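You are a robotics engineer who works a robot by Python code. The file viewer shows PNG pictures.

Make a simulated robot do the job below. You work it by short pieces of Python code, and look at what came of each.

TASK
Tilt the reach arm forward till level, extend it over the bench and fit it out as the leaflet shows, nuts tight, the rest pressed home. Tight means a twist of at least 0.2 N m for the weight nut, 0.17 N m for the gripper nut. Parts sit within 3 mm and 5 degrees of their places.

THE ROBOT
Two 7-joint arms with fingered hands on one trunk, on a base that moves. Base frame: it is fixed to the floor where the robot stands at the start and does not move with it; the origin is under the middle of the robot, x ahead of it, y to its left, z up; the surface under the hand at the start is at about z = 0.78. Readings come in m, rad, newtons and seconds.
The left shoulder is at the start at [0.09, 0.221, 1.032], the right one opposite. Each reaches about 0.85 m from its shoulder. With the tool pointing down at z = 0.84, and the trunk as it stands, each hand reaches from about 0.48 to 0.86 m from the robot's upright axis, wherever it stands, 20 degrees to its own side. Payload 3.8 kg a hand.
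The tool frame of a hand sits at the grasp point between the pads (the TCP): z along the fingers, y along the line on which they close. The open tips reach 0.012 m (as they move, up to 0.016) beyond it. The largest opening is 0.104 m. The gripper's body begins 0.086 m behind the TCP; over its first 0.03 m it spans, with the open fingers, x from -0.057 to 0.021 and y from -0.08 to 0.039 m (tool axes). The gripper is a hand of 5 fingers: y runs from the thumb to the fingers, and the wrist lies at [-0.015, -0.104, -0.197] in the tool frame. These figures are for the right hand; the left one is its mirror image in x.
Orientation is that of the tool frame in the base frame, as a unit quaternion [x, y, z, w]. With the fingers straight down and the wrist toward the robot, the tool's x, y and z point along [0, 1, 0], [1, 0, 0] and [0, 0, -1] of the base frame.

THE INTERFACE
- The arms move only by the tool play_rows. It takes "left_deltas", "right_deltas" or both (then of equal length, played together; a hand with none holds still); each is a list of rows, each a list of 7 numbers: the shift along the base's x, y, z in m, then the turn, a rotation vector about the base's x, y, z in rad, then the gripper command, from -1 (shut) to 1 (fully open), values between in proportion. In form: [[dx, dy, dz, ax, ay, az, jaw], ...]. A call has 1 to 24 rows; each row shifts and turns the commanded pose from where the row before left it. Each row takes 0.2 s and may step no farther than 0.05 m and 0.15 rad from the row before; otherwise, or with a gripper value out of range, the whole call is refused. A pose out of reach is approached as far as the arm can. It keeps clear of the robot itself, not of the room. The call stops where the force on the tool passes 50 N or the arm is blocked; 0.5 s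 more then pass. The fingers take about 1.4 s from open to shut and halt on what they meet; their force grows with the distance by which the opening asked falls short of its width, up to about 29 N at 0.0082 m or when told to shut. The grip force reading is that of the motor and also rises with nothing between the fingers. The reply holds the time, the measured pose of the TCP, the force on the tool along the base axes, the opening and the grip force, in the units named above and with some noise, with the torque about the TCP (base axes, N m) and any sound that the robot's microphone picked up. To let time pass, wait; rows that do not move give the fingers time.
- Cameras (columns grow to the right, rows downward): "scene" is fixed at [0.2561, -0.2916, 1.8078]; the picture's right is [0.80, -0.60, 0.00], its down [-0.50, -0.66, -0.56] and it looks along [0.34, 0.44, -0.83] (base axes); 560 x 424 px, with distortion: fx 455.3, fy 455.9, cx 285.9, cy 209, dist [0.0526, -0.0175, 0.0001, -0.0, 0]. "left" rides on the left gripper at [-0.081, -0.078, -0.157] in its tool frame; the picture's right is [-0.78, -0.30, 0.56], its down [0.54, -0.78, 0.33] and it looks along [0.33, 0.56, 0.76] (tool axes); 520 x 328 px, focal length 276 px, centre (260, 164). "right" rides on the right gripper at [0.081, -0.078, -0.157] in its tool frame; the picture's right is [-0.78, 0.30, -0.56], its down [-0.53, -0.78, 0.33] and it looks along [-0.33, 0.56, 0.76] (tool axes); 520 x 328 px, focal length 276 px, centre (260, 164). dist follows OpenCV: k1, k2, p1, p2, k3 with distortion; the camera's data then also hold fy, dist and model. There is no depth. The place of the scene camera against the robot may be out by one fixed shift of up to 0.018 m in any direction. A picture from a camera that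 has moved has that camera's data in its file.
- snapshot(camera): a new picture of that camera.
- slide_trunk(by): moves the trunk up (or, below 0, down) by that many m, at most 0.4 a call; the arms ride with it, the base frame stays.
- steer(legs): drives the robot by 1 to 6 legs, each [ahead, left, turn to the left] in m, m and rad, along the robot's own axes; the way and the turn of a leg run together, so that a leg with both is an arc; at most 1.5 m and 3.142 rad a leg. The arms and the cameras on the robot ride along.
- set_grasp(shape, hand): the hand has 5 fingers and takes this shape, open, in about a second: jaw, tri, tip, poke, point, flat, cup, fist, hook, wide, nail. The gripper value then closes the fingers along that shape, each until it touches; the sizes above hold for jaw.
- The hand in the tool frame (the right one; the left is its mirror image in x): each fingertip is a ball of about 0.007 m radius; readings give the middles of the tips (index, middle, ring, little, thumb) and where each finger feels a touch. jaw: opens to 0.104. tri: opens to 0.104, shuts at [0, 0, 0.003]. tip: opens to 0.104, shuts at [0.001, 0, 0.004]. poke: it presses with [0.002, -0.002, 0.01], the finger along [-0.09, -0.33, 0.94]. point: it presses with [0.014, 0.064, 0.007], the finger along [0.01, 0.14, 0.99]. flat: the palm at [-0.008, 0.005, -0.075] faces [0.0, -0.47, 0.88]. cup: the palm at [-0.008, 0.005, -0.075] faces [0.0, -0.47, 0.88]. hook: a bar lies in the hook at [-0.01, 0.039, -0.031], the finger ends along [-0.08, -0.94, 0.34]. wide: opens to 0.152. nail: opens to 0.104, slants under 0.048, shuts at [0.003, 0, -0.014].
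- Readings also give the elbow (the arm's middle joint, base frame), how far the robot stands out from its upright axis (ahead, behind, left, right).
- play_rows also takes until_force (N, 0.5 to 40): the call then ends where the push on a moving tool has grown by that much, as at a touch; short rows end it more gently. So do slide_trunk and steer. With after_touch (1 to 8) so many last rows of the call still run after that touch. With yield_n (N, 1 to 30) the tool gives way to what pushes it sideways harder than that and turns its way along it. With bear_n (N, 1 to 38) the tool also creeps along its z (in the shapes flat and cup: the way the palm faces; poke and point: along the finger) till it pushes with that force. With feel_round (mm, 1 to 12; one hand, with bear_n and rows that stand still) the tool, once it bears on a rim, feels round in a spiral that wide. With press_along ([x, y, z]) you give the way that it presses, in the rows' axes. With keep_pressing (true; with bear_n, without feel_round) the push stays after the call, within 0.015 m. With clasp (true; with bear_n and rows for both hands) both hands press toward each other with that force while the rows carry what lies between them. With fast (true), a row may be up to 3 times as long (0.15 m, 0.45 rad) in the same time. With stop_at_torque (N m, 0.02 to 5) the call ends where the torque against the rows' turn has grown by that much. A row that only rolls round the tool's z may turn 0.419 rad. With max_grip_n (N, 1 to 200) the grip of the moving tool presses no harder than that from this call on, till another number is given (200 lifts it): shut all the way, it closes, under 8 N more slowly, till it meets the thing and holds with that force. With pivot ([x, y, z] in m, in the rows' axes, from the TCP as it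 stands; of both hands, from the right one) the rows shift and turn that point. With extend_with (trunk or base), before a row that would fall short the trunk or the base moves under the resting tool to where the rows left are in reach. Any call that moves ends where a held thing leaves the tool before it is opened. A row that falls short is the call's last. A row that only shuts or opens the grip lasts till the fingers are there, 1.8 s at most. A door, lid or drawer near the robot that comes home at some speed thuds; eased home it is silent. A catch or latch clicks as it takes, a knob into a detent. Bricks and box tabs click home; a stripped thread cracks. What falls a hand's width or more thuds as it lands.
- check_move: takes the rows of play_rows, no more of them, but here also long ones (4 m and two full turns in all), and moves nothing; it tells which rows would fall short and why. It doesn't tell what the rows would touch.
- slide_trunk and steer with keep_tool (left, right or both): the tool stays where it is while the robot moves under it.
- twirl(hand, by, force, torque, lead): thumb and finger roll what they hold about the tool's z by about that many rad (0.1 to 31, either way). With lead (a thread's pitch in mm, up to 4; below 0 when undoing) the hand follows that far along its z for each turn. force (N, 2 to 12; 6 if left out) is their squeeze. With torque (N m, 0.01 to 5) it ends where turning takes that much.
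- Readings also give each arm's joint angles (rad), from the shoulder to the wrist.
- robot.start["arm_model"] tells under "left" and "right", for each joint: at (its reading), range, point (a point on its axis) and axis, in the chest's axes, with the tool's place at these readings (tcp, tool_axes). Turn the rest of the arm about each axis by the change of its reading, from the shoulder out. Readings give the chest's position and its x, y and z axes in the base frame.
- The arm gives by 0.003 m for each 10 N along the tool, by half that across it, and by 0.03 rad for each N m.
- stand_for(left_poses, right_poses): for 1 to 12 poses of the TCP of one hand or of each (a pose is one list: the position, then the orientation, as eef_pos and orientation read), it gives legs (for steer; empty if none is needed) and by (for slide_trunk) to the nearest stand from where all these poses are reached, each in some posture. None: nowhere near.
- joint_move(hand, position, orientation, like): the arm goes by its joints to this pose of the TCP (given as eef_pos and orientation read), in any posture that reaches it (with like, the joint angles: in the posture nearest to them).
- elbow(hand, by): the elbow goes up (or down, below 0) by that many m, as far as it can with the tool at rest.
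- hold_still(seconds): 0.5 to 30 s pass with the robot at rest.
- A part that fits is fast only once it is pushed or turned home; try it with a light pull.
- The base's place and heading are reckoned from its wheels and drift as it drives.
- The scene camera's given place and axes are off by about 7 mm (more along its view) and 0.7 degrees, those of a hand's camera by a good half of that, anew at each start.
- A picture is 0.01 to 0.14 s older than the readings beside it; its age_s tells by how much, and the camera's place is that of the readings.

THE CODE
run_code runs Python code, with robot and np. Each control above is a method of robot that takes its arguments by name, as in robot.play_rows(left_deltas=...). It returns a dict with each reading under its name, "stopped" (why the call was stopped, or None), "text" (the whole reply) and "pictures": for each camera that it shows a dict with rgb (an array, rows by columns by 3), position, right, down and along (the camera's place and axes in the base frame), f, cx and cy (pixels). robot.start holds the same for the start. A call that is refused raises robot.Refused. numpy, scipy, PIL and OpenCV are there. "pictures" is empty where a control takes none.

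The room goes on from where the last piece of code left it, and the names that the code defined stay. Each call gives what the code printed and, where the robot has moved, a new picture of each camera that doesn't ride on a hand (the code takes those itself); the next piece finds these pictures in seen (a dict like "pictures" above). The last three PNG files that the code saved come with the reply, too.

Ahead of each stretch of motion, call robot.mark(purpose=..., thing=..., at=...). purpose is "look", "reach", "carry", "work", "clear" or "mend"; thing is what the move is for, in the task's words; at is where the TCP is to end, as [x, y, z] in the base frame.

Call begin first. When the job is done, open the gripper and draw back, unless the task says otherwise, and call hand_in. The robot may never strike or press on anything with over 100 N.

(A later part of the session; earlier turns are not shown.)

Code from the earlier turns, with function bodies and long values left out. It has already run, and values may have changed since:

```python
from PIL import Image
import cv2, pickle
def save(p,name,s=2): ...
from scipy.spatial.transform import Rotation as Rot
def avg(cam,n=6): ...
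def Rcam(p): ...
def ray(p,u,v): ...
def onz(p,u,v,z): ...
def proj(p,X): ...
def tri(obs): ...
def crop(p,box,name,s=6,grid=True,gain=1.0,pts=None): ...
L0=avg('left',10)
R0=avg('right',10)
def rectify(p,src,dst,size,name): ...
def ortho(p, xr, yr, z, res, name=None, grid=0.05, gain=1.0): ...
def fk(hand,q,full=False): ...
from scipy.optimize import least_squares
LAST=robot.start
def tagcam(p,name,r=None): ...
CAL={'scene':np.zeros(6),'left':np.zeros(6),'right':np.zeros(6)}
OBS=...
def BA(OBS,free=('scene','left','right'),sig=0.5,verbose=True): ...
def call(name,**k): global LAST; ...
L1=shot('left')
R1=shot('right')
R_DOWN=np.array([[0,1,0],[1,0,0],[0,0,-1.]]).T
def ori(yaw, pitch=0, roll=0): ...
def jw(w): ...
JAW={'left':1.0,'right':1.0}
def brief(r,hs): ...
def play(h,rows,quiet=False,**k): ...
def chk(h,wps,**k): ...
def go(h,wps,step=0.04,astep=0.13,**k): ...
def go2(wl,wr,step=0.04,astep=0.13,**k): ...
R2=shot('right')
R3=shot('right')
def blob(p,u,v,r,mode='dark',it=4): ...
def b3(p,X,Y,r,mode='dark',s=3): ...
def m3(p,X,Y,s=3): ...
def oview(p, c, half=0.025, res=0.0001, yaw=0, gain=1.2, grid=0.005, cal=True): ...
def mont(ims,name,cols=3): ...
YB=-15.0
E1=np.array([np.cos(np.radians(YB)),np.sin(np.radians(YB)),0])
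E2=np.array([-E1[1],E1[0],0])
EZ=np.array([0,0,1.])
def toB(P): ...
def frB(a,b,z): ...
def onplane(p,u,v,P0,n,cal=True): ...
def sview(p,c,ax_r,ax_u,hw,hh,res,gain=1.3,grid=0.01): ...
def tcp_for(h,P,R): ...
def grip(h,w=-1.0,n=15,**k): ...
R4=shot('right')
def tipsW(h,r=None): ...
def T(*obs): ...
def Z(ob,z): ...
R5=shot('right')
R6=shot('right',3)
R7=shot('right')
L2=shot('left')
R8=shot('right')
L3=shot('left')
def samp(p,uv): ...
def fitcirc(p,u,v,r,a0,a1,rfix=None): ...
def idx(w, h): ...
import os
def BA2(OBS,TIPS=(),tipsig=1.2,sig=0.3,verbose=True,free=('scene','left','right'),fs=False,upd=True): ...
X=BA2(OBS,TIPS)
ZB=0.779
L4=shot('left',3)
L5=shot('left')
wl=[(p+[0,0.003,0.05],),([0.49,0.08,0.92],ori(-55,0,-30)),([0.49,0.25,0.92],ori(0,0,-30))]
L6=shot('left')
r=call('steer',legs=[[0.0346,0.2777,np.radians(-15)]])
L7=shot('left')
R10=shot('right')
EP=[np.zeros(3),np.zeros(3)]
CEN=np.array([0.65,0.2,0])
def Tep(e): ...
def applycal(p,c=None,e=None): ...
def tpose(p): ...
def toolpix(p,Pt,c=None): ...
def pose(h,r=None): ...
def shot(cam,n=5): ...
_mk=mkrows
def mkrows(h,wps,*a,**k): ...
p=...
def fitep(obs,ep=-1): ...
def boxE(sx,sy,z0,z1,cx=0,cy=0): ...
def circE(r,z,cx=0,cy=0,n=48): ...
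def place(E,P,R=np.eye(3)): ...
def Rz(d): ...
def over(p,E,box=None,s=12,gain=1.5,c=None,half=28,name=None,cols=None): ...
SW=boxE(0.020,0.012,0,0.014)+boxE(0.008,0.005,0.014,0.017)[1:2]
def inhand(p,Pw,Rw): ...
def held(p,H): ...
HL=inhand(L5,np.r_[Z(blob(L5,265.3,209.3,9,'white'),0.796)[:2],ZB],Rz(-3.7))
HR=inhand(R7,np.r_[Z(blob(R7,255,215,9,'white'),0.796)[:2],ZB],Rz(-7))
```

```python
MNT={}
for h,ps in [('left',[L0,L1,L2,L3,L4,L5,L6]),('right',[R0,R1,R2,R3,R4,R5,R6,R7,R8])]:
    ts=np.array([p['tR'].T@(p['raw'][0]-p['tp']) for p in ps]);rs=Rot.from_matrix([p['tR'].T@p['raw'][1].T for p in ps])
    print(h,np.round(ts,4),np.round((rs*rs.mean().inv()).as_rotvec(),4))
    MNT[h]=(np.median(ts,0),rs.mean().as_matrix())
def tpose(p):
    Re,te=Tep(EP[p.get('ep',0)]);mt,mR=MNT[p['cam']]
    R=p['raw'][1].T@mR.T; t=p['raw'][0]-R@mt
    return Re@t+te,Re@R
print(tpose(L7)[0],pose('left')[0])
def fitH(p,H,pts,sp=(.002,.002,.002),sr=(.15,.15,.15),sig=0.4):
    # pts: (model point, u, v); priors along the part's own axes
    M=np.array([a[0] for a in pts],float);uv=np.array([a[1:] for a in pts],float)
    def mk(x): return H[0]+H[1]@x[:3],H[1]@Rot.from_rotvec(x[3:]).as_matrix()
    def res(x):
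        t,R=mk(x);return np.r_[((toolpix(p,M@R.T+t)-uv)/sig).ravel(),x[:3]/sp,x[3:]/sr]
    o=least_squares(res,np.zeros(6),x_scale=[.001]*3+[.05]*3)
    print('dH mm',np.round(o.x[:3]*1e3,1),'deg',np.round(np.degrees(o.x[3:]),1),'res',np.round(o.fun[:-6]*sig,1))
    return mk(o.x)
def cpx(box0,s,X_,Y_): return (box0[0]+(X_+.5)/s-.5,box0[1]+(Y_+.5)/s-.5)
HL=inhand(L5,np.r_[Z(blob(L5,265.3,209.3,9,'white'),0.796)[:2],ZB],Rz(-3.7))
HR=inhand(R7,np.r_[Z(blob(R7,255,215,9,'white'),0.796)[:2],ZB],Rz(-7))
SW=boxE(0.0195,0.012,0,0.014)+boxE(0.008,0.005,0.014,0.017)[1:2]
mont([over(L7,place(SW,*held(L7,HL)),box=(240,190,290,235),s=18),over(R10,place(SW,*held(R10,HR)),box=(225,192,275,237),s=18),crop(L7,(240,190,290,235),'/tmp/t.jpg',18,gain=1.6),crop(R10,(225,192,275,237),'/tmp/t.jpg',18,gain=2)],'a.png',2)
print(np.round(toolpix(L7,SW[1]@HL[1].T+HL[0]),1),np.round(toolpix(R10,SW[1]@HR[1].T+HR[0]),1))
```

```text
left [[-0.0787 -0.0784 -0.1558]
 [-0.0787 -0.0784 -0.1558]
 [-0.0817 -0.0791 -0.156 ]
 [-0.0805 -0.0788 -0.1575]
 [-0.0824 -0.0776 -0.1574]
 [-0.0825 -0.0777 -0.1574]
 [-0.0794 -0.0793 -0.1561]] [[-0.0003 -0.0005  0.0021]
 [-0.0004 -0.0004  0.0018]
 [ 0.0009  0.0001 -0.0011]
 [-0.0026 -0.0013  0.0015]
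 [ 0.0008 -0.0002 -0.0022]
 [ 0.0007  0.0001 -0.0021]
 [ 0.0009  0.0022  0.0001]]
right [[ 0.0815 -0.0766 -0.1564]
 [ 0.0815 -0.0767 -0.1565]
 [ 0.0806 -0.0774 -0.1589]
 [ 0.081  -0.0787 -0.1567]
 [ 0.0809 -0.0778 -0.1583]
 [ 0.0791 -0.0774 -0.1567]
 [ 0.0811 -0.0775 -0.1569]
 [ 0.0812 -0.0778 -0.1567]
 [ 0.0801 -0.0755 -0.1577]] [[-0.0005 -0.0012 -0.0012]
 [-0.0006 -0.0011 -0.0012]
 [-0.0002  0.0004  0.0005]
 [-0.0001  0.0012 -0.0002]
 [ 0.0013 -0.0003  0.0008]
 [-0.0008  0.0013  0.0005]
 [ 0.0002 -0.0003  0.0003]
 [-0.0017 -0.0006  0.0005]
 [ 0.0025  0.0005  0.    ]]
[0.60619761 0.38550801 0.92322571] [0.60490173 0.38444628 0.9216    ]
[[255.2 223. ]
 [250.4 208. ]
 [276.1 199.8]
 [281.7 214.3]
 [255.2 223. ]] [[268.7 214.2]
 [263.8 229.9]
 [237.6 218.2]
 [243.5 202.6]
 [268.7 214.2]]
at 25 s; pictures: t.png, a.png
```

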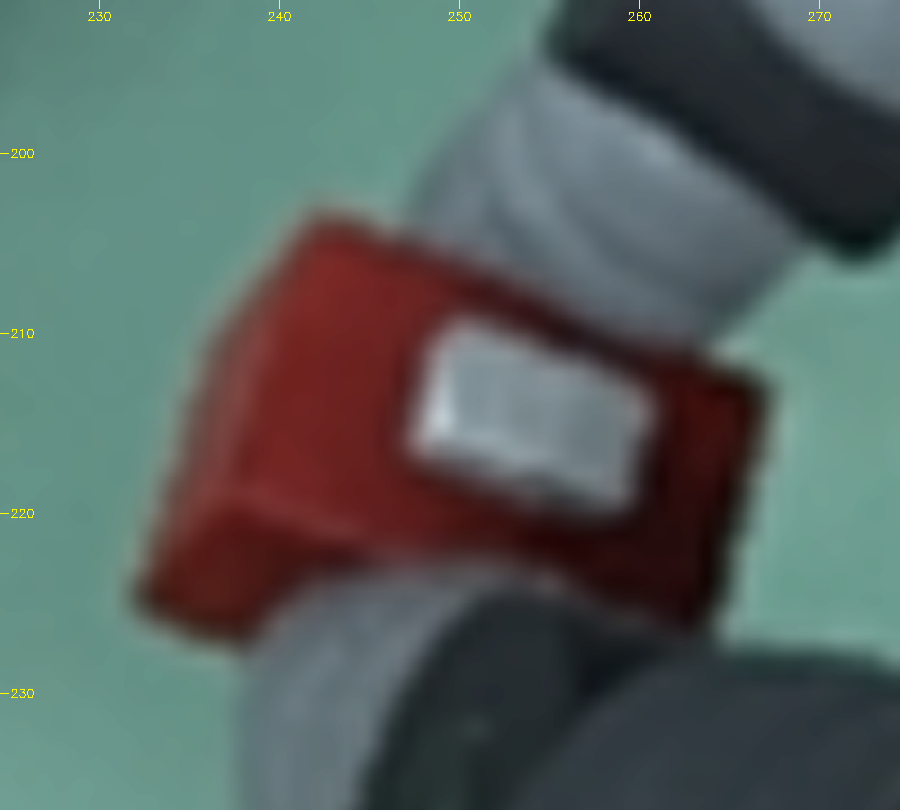

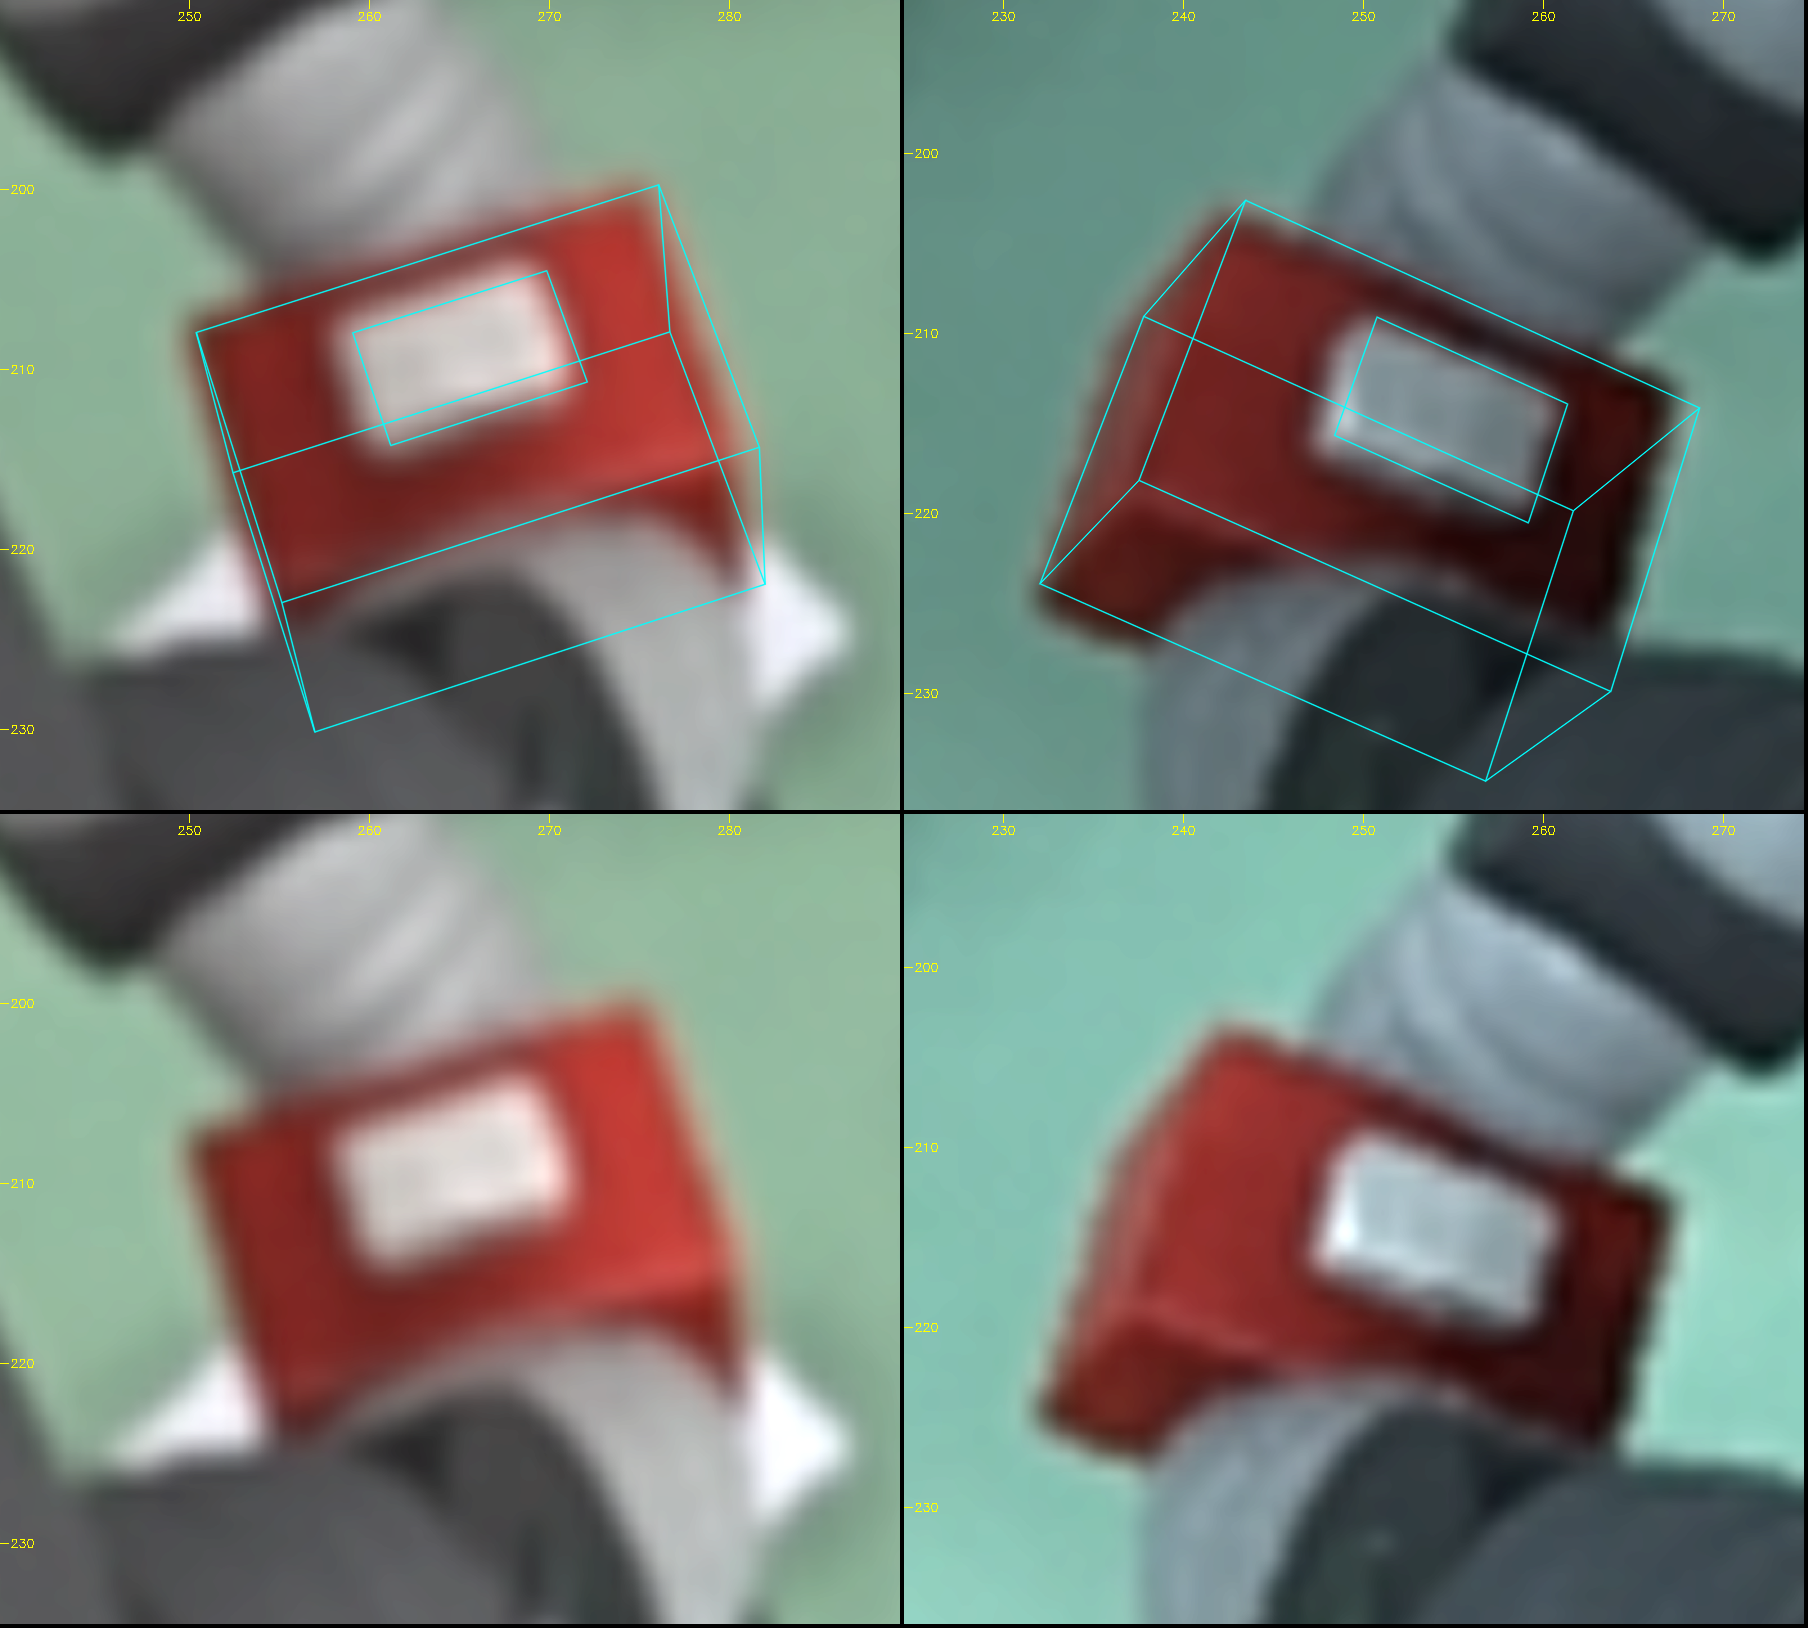

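```python
def alt(p):
    if p['cam']=='scene': return p
    if 'alt' not in p:
        q=dict(p);mt,mR=MNT[p['cam']];q['raw']=(p['tp']+p['tR']@mt,(p['tR']@mR).T);p['alt']=q
    return p['alt']
OB2={n:[(alt(p),u,v) for p,u,v in o] for n,o in OBS.items()}
_=BA2(OBS,upd=False);_=BA2(OB2,upd=False)
print([ (k,LAST[k]) for k in ['left_eef_pos','left_orientation']])
```

```text
scene [0.0096 0.0148 0.0085 0.0078 0.0006 0.0015] +- [0.0043 0.0026 0.0021 0.0022 0.0037 0.0022]
left [-0.0029  0.0016 -0.0062  0.0003  0.013  -0.0035] +- [0.0009 0.0011 0.0012 0.0022 0.0022 0.0017]
right [ 0.001   0.0005  0.0024 -0.0016 -0.0036  0.0053] +- [0.0008 0.0008 0.0014 0.0018 0.0016 0.0014]
cost 34.5466657698244 f [0. 0. 0.]
{'spot': [0.4689, -0.0716, 0.7789], 'sw1': [0.4916, -0.0636, 0.7963], 'sockR': [0.7208, 0.2592, 0.7925], 'sockL': [0.7441, 0.3444, 0.7914], 'sockM': [0.7111, 0.307, 0.7935], 'brass1': [0.494, 0.0338, 0.7918]}
[]
scene [0.0062 0.0182 0.0093 0.0113 0.003  0.0006] +- [0.0042 0.0026 0.002  0.0022 0.0037 0.0021]
left [-0.0016  0.001  -0.0073 -0.0011  0.0095 -0.0012] +- [0.0008 0.0011 0.0012 0.0021 0.0022 0.0016]
right [ 0.0012  0.      0.0014 -0.0006 -0.003   0.007 ] +- [0.0008 0.0008 0.0013 0.0018 0.0016 0.0014]
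cost 29.770276501916086 f [0. 0. 0.]
{'spot': [0.4686, -0.0706, 0.7797], 'sw1': [0.4912, -0.0627, 0.7972], 'sockR': [0.7203, 0.2594, 0.7938], 'sockL': [0.7435, 0.3445, 0.7931], 'sockM': [0.7107, 0.3071, 0.795], 'brass1': [0.4937, 0.0346, 0.793]}
[]
[('left_eef_pos', [0.6053, 0.386, 0.9216]), ('left_orientation', [0.766, 0.588, -0.206, 0.158])]
at 25 s; pictures: none, as the robot has not moved
```

```python
_crop=crop
def crop(p,box,name,*a,**k): return _crop(p,box,'/tmp/t.bmp' if name.startswith('/tmp') else name,*a,**k)
if os.path.exists('/tmp/t.png'): os.remove('/tmp/t.png')
hx,hy,hz=0.00975,0.006,0.014
HL=fitH(L7,HL,[((hx,hy,hz),254.4,223),((hx,-hy,hz),249.9,207.3),((-hx,-hy,hz),275.4,199.5),((-hx,hy,hz),280.8,214.8),((0,0,0.017),264.6,209.2)],sp=(.002,.002,.0007),sr=(.05,.08,.1))
HR=fitH(R10,HR,[((hx,hy,hz),267.5,212.7),((-hx,-hy,hz),236.8,219),((-hx,hy,hz),242,202.8),((-hx,-hy,0),231.5,224.8),((-hx,hy,0),236,210.2),((0,0,0.017),254.6,214.5)],sp=(.002,.002,.0007),sr=(.1,.1,.15))
def tool_for(H,P,Rw):
    R=Rw@H[1].T; return np.asarray(P)-R@H[0],R
def ypr(R):
    M=R@R_DOWN.T; e=Rot.from_matrix(M).as_euler('ZYX',degrees=True); return np.round([e[0]-YB,-e[1],e[2]],1)
for k in (90,-90): print(k,ypr(tool_for(HL,[0,0,0],Rz(YB+k))[1]),ypr(tool_for(HR,[0,0,0],Rz(YB+k))[1]))
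print(toB(X['sockL']),toB(X['sockR']),toB(X['sockM']))
```

```text
dH mm [ 0.2 -0.7  0. ] deg [-1.6  1.  -1.2] res [-0.2 -0.2 -0.2  0.2  0.2  0.1  0.  -0.3  0.2  0.1]
dH mm [-0.6 -0.4 -0. ] deg [-1.6  0.1  3.9] res [ 0.1  0.2  0.3 -0.1 -0.1  0.2 -0.1  0.3  0.1 -0.3 -0.3 -0.1]
90 [  1.6  -1.6 -28.9] [176.1   1.4  14.2]
-90 [181.6  -1.6 -28.9] [-3.9  1.4 14.2]
[-0.02893347  0.04587999  0.79104299] [-0.02935577 -0.04240064  0.79209058] [-0.05108551  0.00125074  0.79314998]
at 25 s; pictures: none, as the robot has not moved
```

```python
ZD=0.7900
Pt,Rt=tool_for(HL,frB(-0.040,0.072,ZD+0.016),Rz(YB+90))
robot.mark(purpose='carry',thing='red switch to the left socket',at=tool_for(HL,frB(-0.029,0.0455,ZD),Rz(YB+90))[0].tolist())
w=[(Pt-0.025*E1+[0,0,0.03],Rt),(Pt,)]
chk('left',w)
go('left',w,step=0.03)
L8=shot('left');save(L8,'a.png',3)
SOCK=boxE(0.0245,0.017,0,0.004)[1:2]+boxE(0.0205,0.013,0,0.004)[:2]
over(L8,place(SW,*held(L8,HL))+place(SOCK,frB(-0.029,0.0455,ZD),Rz(YB+90)),box=(240,160,340,240),s=14,name='b.png');
```

```text
left 6 rows: every row is in reach
left fingertips at the last pose, as now bent (base frame): [[0.753, 0.373, 0.818], [0.749, 0.412, 0.866], [0.751, 0.43, 0.865], [0.753, 0.442, 0.864], [0.73, 0.379, 0.819]]
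left p [0.7436 0.3753 0.8198] F [-0.4, 0.2, -0.3] T [-0.01, 0.01, 0.02] w 0.008 gf 3.7 q [0.953, 1.028, -0.515, 1.655, 1.339, -1.059, 0.518]
stopped: None | time_s: 27.3 | left_touch: [[-0.0005, 0.005, 0.0045], -, -, -, [-0.0012, -0.0079, 0.0027]] | right_touch: [[0.0015, 0.0043, 0.005], -, -, -, [-0.0008, -0.0098, 0.0032]] | left joints allow a turn about the tool's z of: [1.745, -2.443]
at 27 s; pictures: scene, a.png, b.png
```

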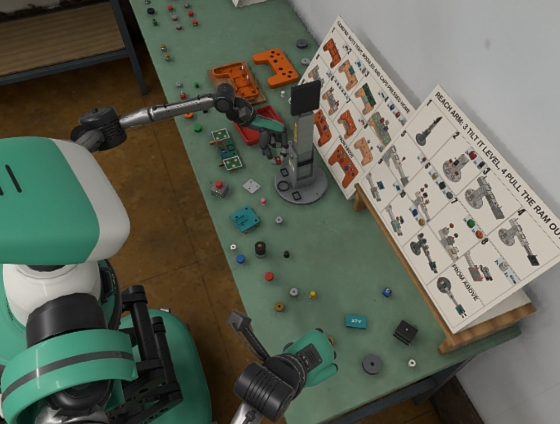

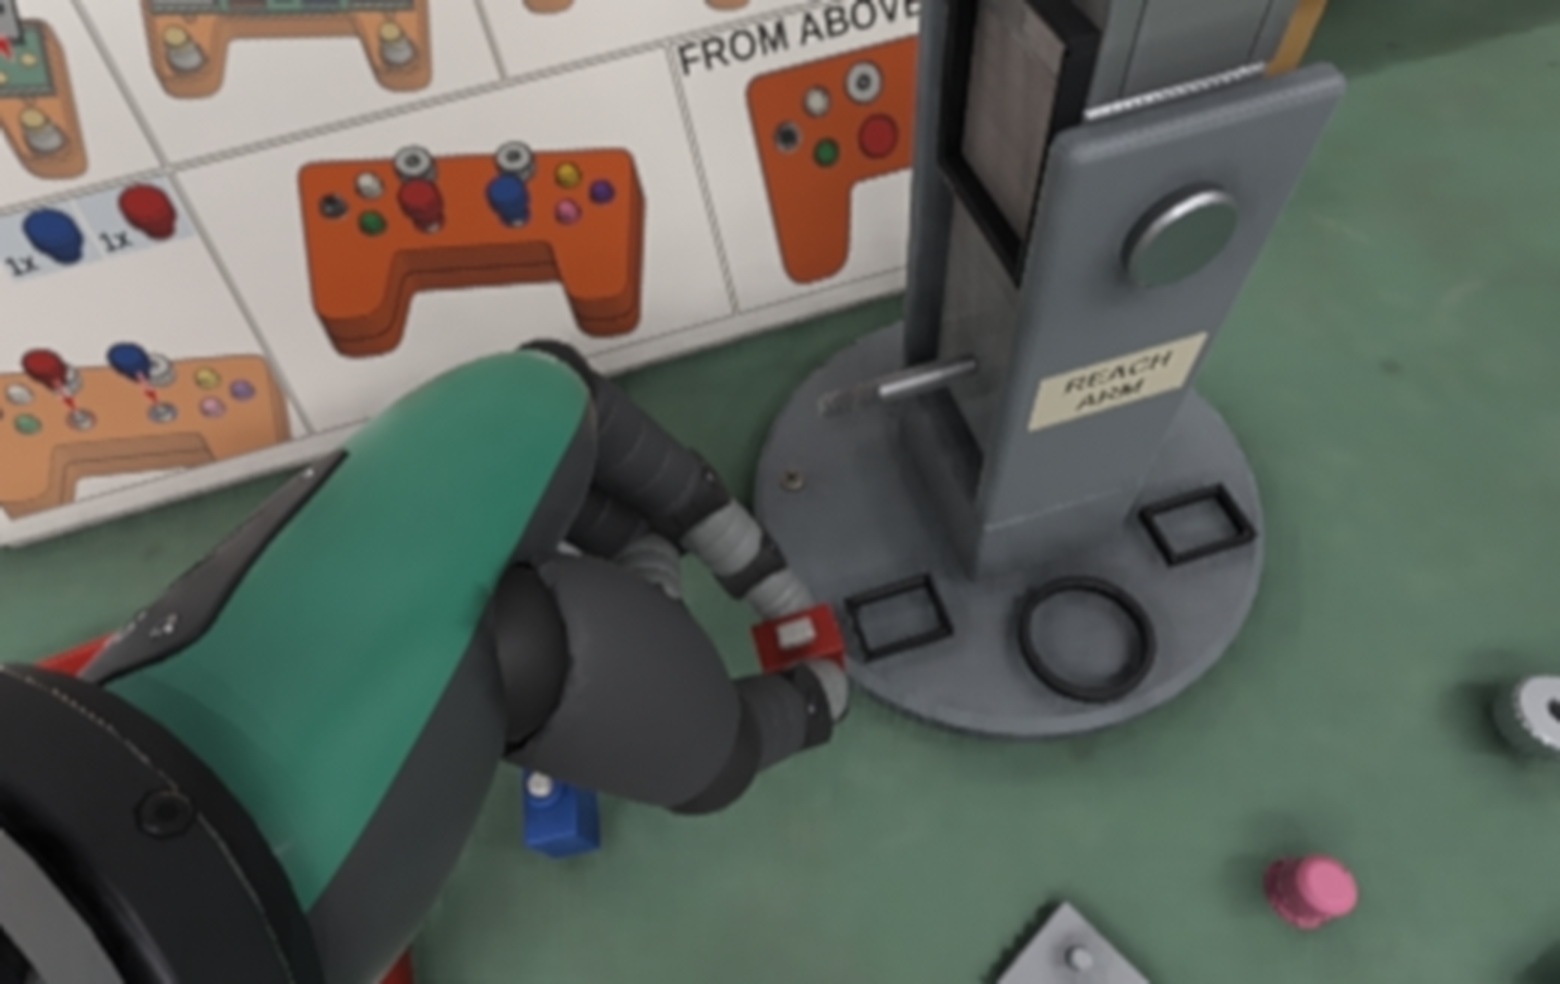

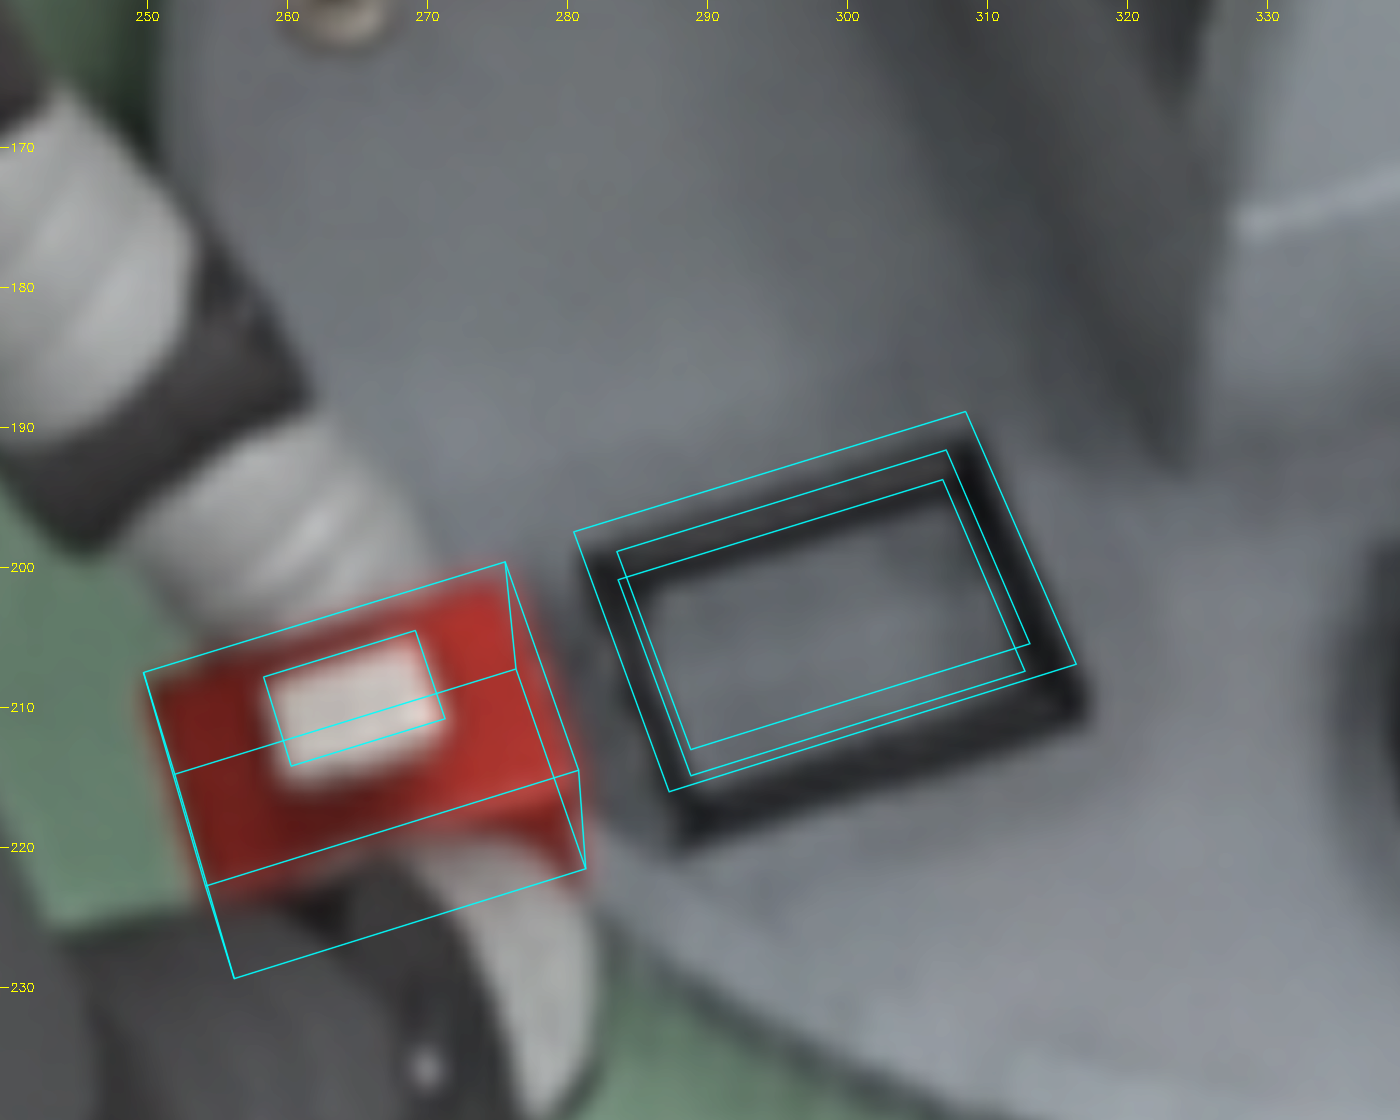

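```python
from scipy.ndimage import gaussian_filter
def rimpolys(outer,inner,h):
    n=len(outer);Q=[]
    for i in range(n):
        j=(i+1)%n
        o0,o1,i0,i1=[np.r_[v,0] for v in (outer[i],outer[j],inner[i],inner[j])];z=np.array([0,0,h])
        Q+=[[o0+z,o1+z,i1+z,i0+z],[o0,o1,o1+z,o0+z],[i0,i1,i1+z,i0+z]]
    return np.array(Q)
def rect(sx,sy): return np.array([[1,1],[1,-1],[-1,-1],[-1,1]])*[sx/2,sy/2]
def circ(r,n=32): t=np.arange(n)*2*np.pi/n; return np.stack([r*np.cos(t),r*np.sin(t)],1)
def rendermask(q,Q,box,ss=8,blur=0.8):
    w,h=box[2]-box[0],box[3]-box[1];M=np.zeros((h*ss,w*ss),np.uint8)
    uv=(proj(q,Q)-np.array(box[:2])+0.5)*ss-0.5
    for poly in np.round(uv*16).astype(np.int32): cv2.fillConvexPoly(M,poly,255,cv2.LINE_8,4)
    M=cv2.GaussianBlur(M.astype(np.float32)/255,(0,0),blur*ss)
    return M.reshape(h,ss,w,ss).mean((1,3))
from scipy.optimize import minimize
def fitsil(p,mk,x0,steps,chan=None,margin=4,mask=None,blur=None,verbose=True):
    q=applycal(p);Q=mk(np.array(x0));uv=proj(q,Q).reshape(-1,2);blur=blur or {'left':0.9,'right':0.65,'scene':0.6}[p['cam']]
    box=(max(int(uv[:,0].min())-margin,0),max(int(uv[:,1].min())-margin,0),min(int(uv[:,0].max())+margin+1,p['rgb'].shape[1]),min(int(uv[:,1].max())+margin+1,p['rgb'].shape[0]))
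    I=p['rgbf'][box[1]:box[3],box[0]:box[2]];I=I.mean(2) if chan is None else I@np.array(chan,float)
    YY,XX=np.mgrid[box[1]:box[3],box[0]:box[2]]
    x=np.array(x0,float);steps=np.array(steps,float)
    for it in range(2):
        m0=rendermask(q,mk(x),box,blur=blur);W=cv2.dilate((m0>0.3).astype(np.uint8),np.ones((2*margin-1,)*2,np.uint8))>0
        if mask is not None: W&=mask(XX,YY)
        xs=(XX[W]-XX.mean())/20;ys=(YY[W]-YY.mean())/20
        def cost(d):
            m=rendermask(q,mk(x+d*steps),box,blur=blur)[W];A=np.stack([1-m,(1-m)*xs,(1-m)*ys,m],1)
            c=np.linalg.lstsq(A,I[W],rcond=None)[0];r=A@c-I[W];return np.mean(np.sqrt(r*r+16))
        n=len(x);o=minimize(cost,np.zeros(n),method='Nelder-Mead',options=dict(initial_simplex=np.r_[np.zeros((1,n)),np.eye(n)],xatol=0.02,fatol=1e-3,maxfev=400));x=x+o.x*steps
    if verbose: print('fit',np.round(x,5),'cost',round(o.fun,2))
    return x
def rectsock(z,h=0.004,dims=None,t=0.002):
    def mk(x):
        sb,sa=(x[3],x[4]) if dims is None else dims
        return rimpolys(rect(sa+2*t,sb+2*t),rect(sa,sb),h)@Rz(YB+x[2]).T+frB(x[0],x[1],z)
    return mk
def roundsock(z,h=0.004,t=0.002):
    return lambda x: rimpolys(circ(x[2]+t),circ(x[2]),h)+frB(x[0],x[1],z)
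sL=fitsil(L8,rectsock(ZD),[-0.031,0.0455,0,0.0205,0.013],[.001,.001,2,.001,.001],mask=lambda u,v:(u>278+(v-200)*0.3))
sR=fitsil(L8,rectsock(ZD),[-0.031,-0.0425,0,0.0205,0.013],[.001,.001,2,.001,.001])
sM=fitsil(L8,roundsock(ZD),[-0.052,0.001,0.0135],[.001,.001,.001])
HL=fitH(L8,HL,[((hx,hy,hz),254.0,224),((hx,-hy,hz),249.6,208.3),((-hx,-hy,hz),275.6,200.6),((-hx,hy,hz),281.3,215.8),((0,0,0.017),264.8,210.5)],sp=(.002,.002,.0005),sr=(.03,.03,.05))
print(toB(held(L8,HL)[0]),ypr(held(L8,HL)[1]@R_DOWN))
```

```text
fit [-0.03103  0.04585  0.1189   0.02102  0.01367] cost 6.75
fit [-0.03099 -0.04189 -0.59786  0.02124  0.01379] cost 8.2
fit [-0.05131  0.00214  0.01456] cost 9.45
dH mm [0.3 0.7 0.1] deg [-0.6 -0.2 -0.2] res [ 0.1 -0.1  0.1  0.2  0.1  0.1 -0.4 -0.1  0.  -0. ]
[-0.03891864  0.07469717  0.80514488] [89.7  0.2 -0.6]
at 27 s; pictures: none, as the robot has not moved
```

```python
def rel(h,d,rv=(0,0,0),n=None,step=0.01,jaw=None,pre=(),post=(),**k):
    d=np.asarray(d,float);rv=np.asarray(rv,float);Re,_=Tep(EP[-1]);d=Re.T@d;rv=Re.T@rv
    n=n or max(1,int(np.ceil(max(np.linalg.norm(d)/step,np.linalg.norm(rv)/0.1)-1e-6)))
    j=JAW[h] if jaw is None else jaw
    return play(h,list(pre)+[[float(v) for v in list(d/n)+list(rv/n)+[j]] for i in range(n)]+list(post),**k)
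def dB(a=0,b=0,z=0): return a*E1+b*E2+z*EZ
rel('left',dB(0.0079,-0.0288,-0.008),n=4)
L9=shot('left')
over(L9,place(SW,*held(L9,HL))+place(SOCK,frB(-0.031,0.0459,ZD),Rz(YB+90)),box=(235,185,305,245),s=14,name='b.png');save(L9,'a.png',2)
sR2=fitsil(L9,rectsock(ZD,dims=sR[3:]),sR[:3],[.001,.001,2]);sM2=fitsil(L9,roundsock(ZD),sM,[.001,.001,.001])
print(toB(held(L9,HL)[0]),ypr(held(L9,HL)[1]@R_DOWN))
```

```text
left p [0.7429 0.3469 0.8135] F [-0.8, -0.3, 0.2] T [0.0, 0.04, -0.01] w 0.0089 gf 4.1 q [0.981, 0.963, -0.557, 1.662, 1.257, -1.061, 0.581]
stopped: None | time_s: 28.5 | left_touch: [[-0.0008, 0.0049, 0.0037], -, -, -, [-0.0015, -0.008, 0.004]] | right_touch: [[0.001, 0.0043, 0.0051], -, -, -, [0.0002, -0.0091, 0.003]] | left joints allow a turn about the tool's z of: [1.745, -2.443]
fit [-0.03093 -0.04335 -0.34704] cost 7.78
fit [-0.05131  0.00083  0.01458] cost 8.89
[-0.03124816  0.04454897  0.79814984] [89.8  0.2 -0.7]
at 29 s; pictures: scene, b.png, a.png
```

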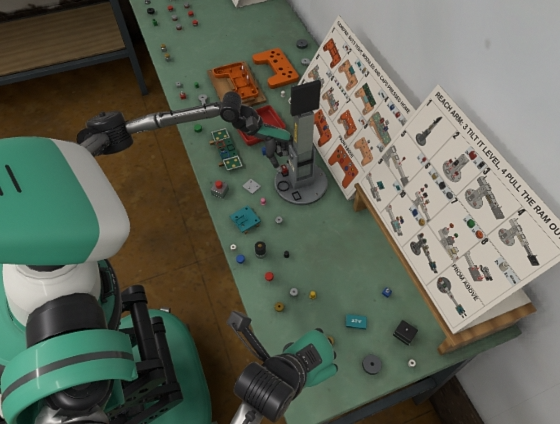

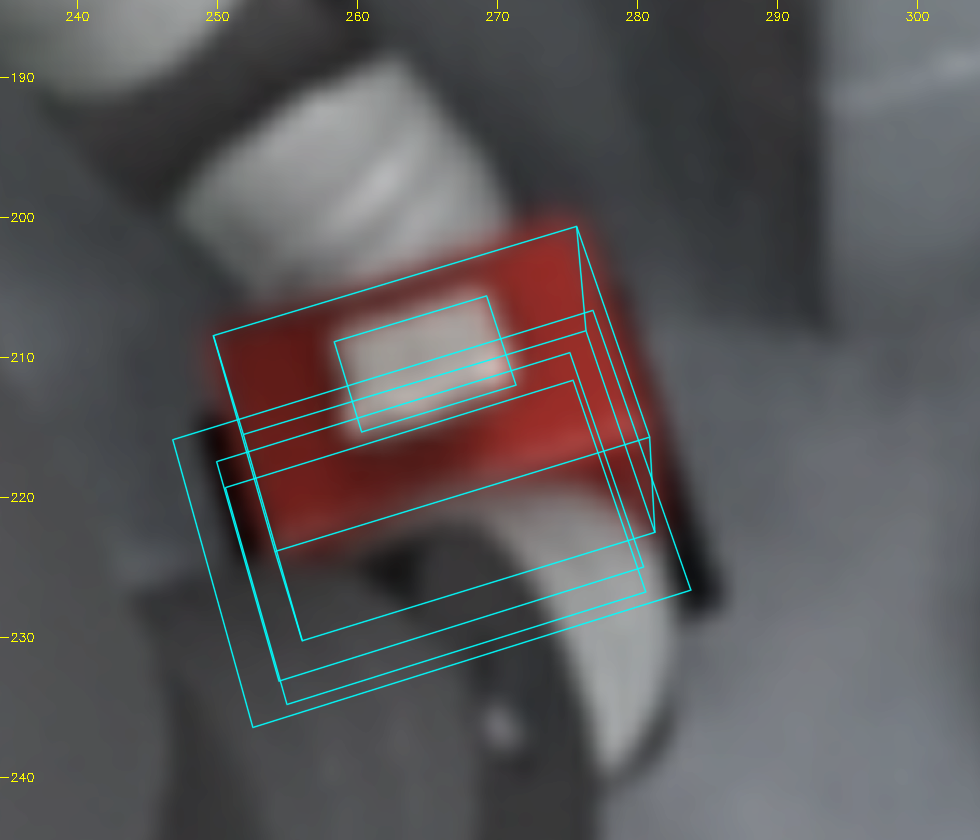

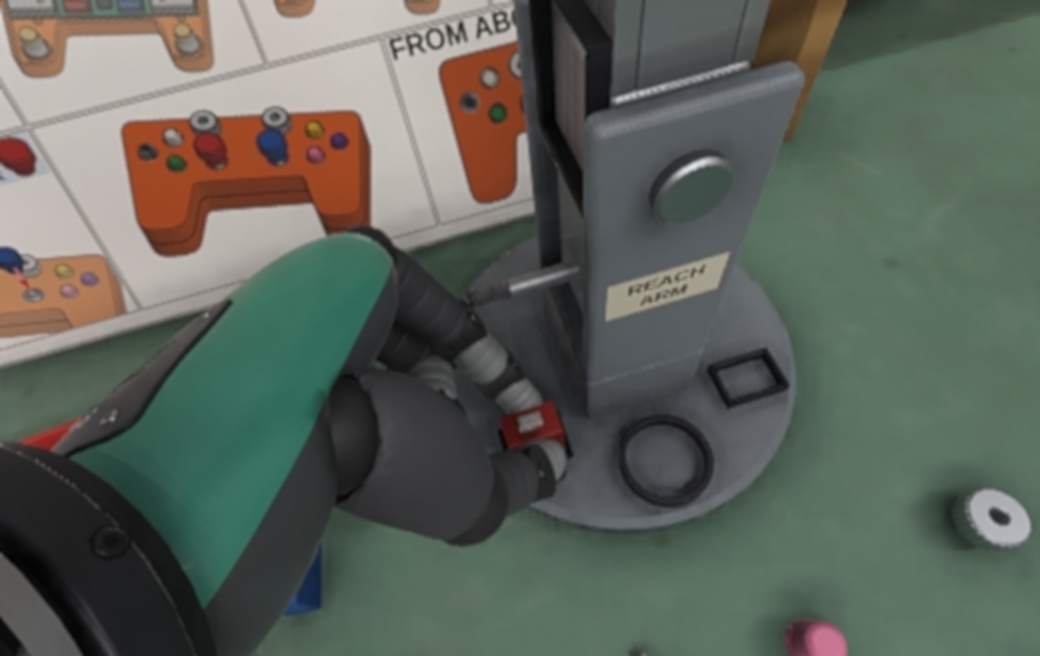

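```python
robot.mark(purpose='work',thing='press the red switch into the left socket',at=(pose('left')[0]+[0,0,-0.008]).tolist())
rel('left',dB(0.0002,0,-0.010),n=5,until_force=4)
L10=shot('left')
over(L10,place(SW,*held(L10,HL)),box=(235,185,305,245),s=14,name='b.png')
sR2=fitsil(L10,rectsock(ZD,dims=sR[3:]),sR[:3],[.001,.001,2])
print(toB(held(L10,HL)[0]))
```

```text
left p [0.7448 0.3449 0.8074] F [0.6, -1.0, 1.9] T [0.01, 0.0, -0.01] w 0.0086 gf 8.4 q [0.97, 0.96, -0.557, 1.656, 1.251, -1.049, 0.578]
stopped: stopped in row 5 (left hand): the force on the tool changed by as much as was asked; the commanded pose now lies on the row's line, as far along as the tool got | time_s: 30.2 | left_touch: [[-0.0008, 0.0065, 0.0041], -, -, -, [-0.0016, -0.0072, 0.0038]] | right_touch: [[0.0007, 0.0044, 0.0059], -, -, -, [-0.0003, -0.0089, 0.0035]] | left joints allow a turn about the tool's z of: [1.745, -2.443] | stopped in row 5 (left hand): the force on the tool changed by as much as was asked; the commanded pose now lies on the row's line, as far along as the tool got
fit [-0.02992 -0.04277  0.58334] cost 7.97
[-0.03014641  0.04545892  0.79342663]
at 30 s; pictures: scene, b.png
```

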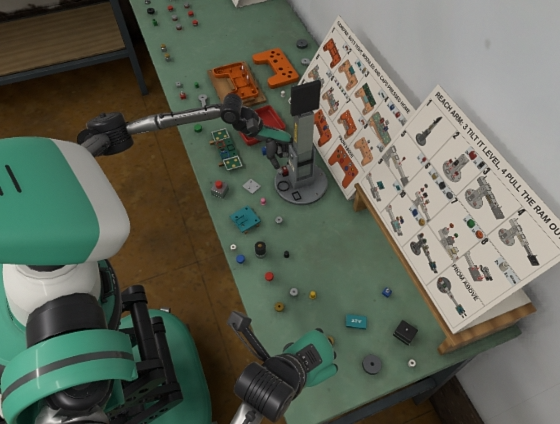

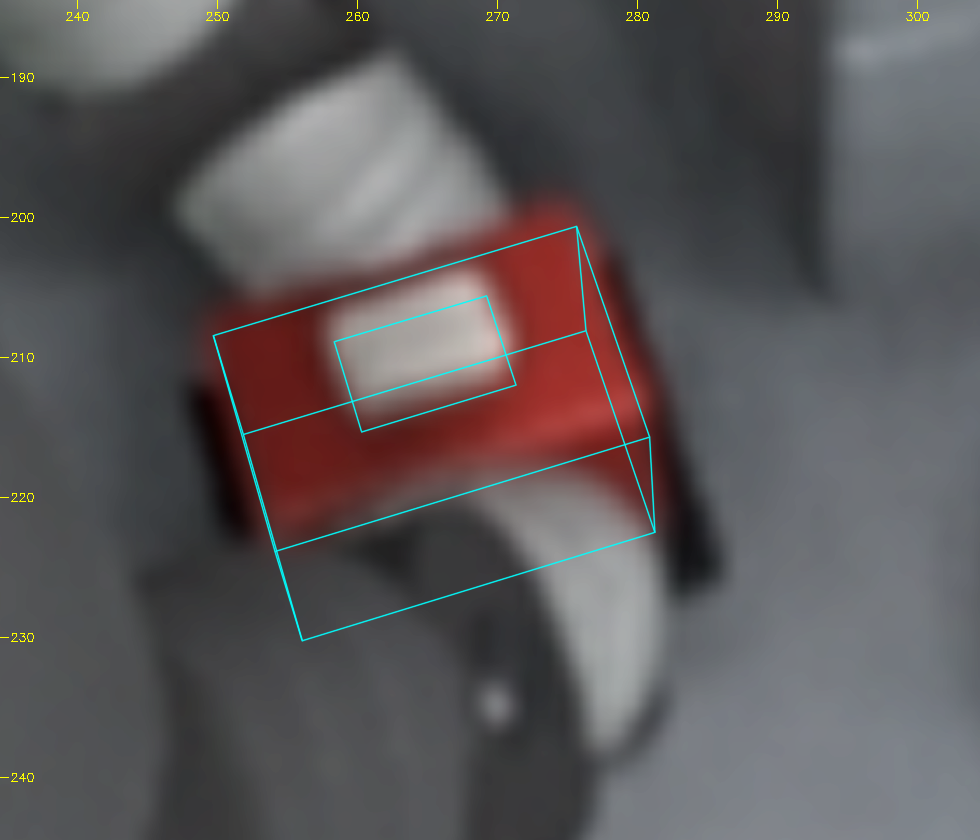

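```python
def feel(h,n=10,w=2,rows=3,**k):
    return play(h,[[0,0,0,0,0,0,JAW[h]]]*rows,bear_n=n,feel_round=w,press_along=[0,0,-1],**k)
def bear(h,n=10,rows=5,**k):
    return play(h,[[0,0,0,0,0,0,JAW[h]]]*rows,bear_n=n,press_along=[0,0,-1],**k)
feel('left',10,2,max_grip_n=14)
L11=shot('left')
over(L11,place(SW,*held(L11,HL)),box=(235,185,305,245),s=14,name='b.png')
sR2=fitsil(L11,rectsock(ZD,dims=sR[3:]),sR[:3],[.001,.001,2])
print(toB(held(L11,HL)[0]))
```

```text
left p [0.744  0.3471 0.8035] F [0.6, -0.3, 2.0] T [0.0, -0.02, 0.02] w 0.0086 gf 14.4 q [0.962, 0.958, -0.555, 1.658, 1.248, -1.038, 0.576]
stopped: stopped in row 3 (left hand): it sank and bears again, or is held from two sides; the commanded pose is now the measured one | time_s: 32.2 | left_mean force: [1.7, -0.68, 4.13] | left_touch: [[-0.0002, 0.0056, 0.0055], -, -, -, [0.0, -0.0079, 0.0042]] | right_mean force: [0.13, -0.42, 0.1] | right_touch: [[0.0012, 0.0042, 0.0057], -, -, -, [0.0, -0.0084, 0.0031]] | left joints allow a turn about the tool's z of: [1.745, -2.443] | the left tool went since the first touch: [0.0001, -0.0006, 0.0] | heard: snap | stopped in row 3 (left hand): it sank and bears again, or is held from two sides; the commanded pose is now the measured one
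fit [-0.03024 -0.04089  0.1865 ] cost 7.67
[-0.02965872  0.04614564  0.78931463]
at 32 s; pictures: scene, b.png
```

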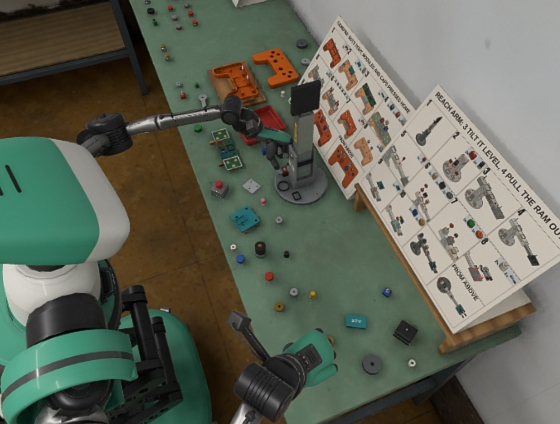

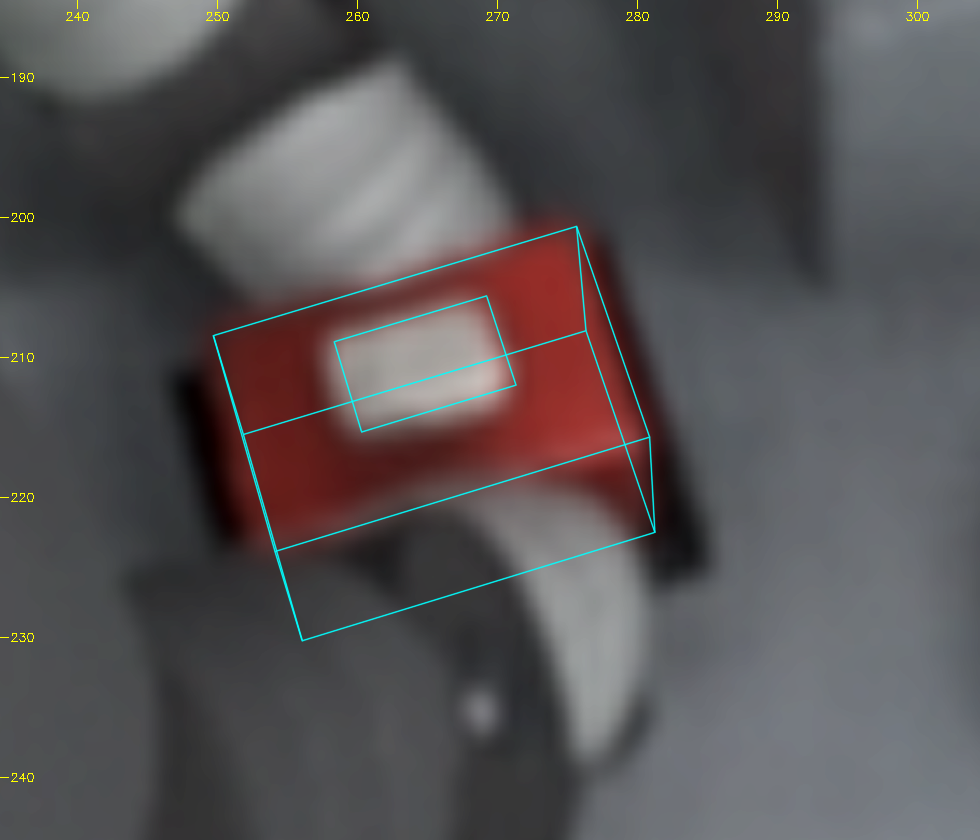

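```python
robot.mark(purpose='work',thing='try the left red switch with a light pull',at=(pose('left')[0]+[0,0,0.002]).tolist())
rel('left',dB(0,0,0.004),n=4,until_force=4)
L12=shot('left')
over(L12,place(SW,*held(L12,HL)),box=(235,185,305,245),s=14,name='b.png');
```

```text
left p [0.7446 0.345  0.8088] F [-0.2, 0.1, 0.0] T [-0.02, -0.01, -0.02] w 0.0087 gf 6.9 q [0.969, 0.958, -0.555, 1.658, 1.25, -1.045, 0.578]
stopped: None | time_s: 33.5 | left_touch: [[-0.0015, 0.0045, 0.0045], -, -, -, [-0.0006, -0.0076, 0.0027]] | right_touch: [[0.0005, 0.004, 0.0053], -, -, -, [-0.0002, -0.0098, 0.0025]] | left joints allow a turn about the tool's z of: [1.745, -2.443] | heard: pop
at 33 s; pictures: scene, b.png
```

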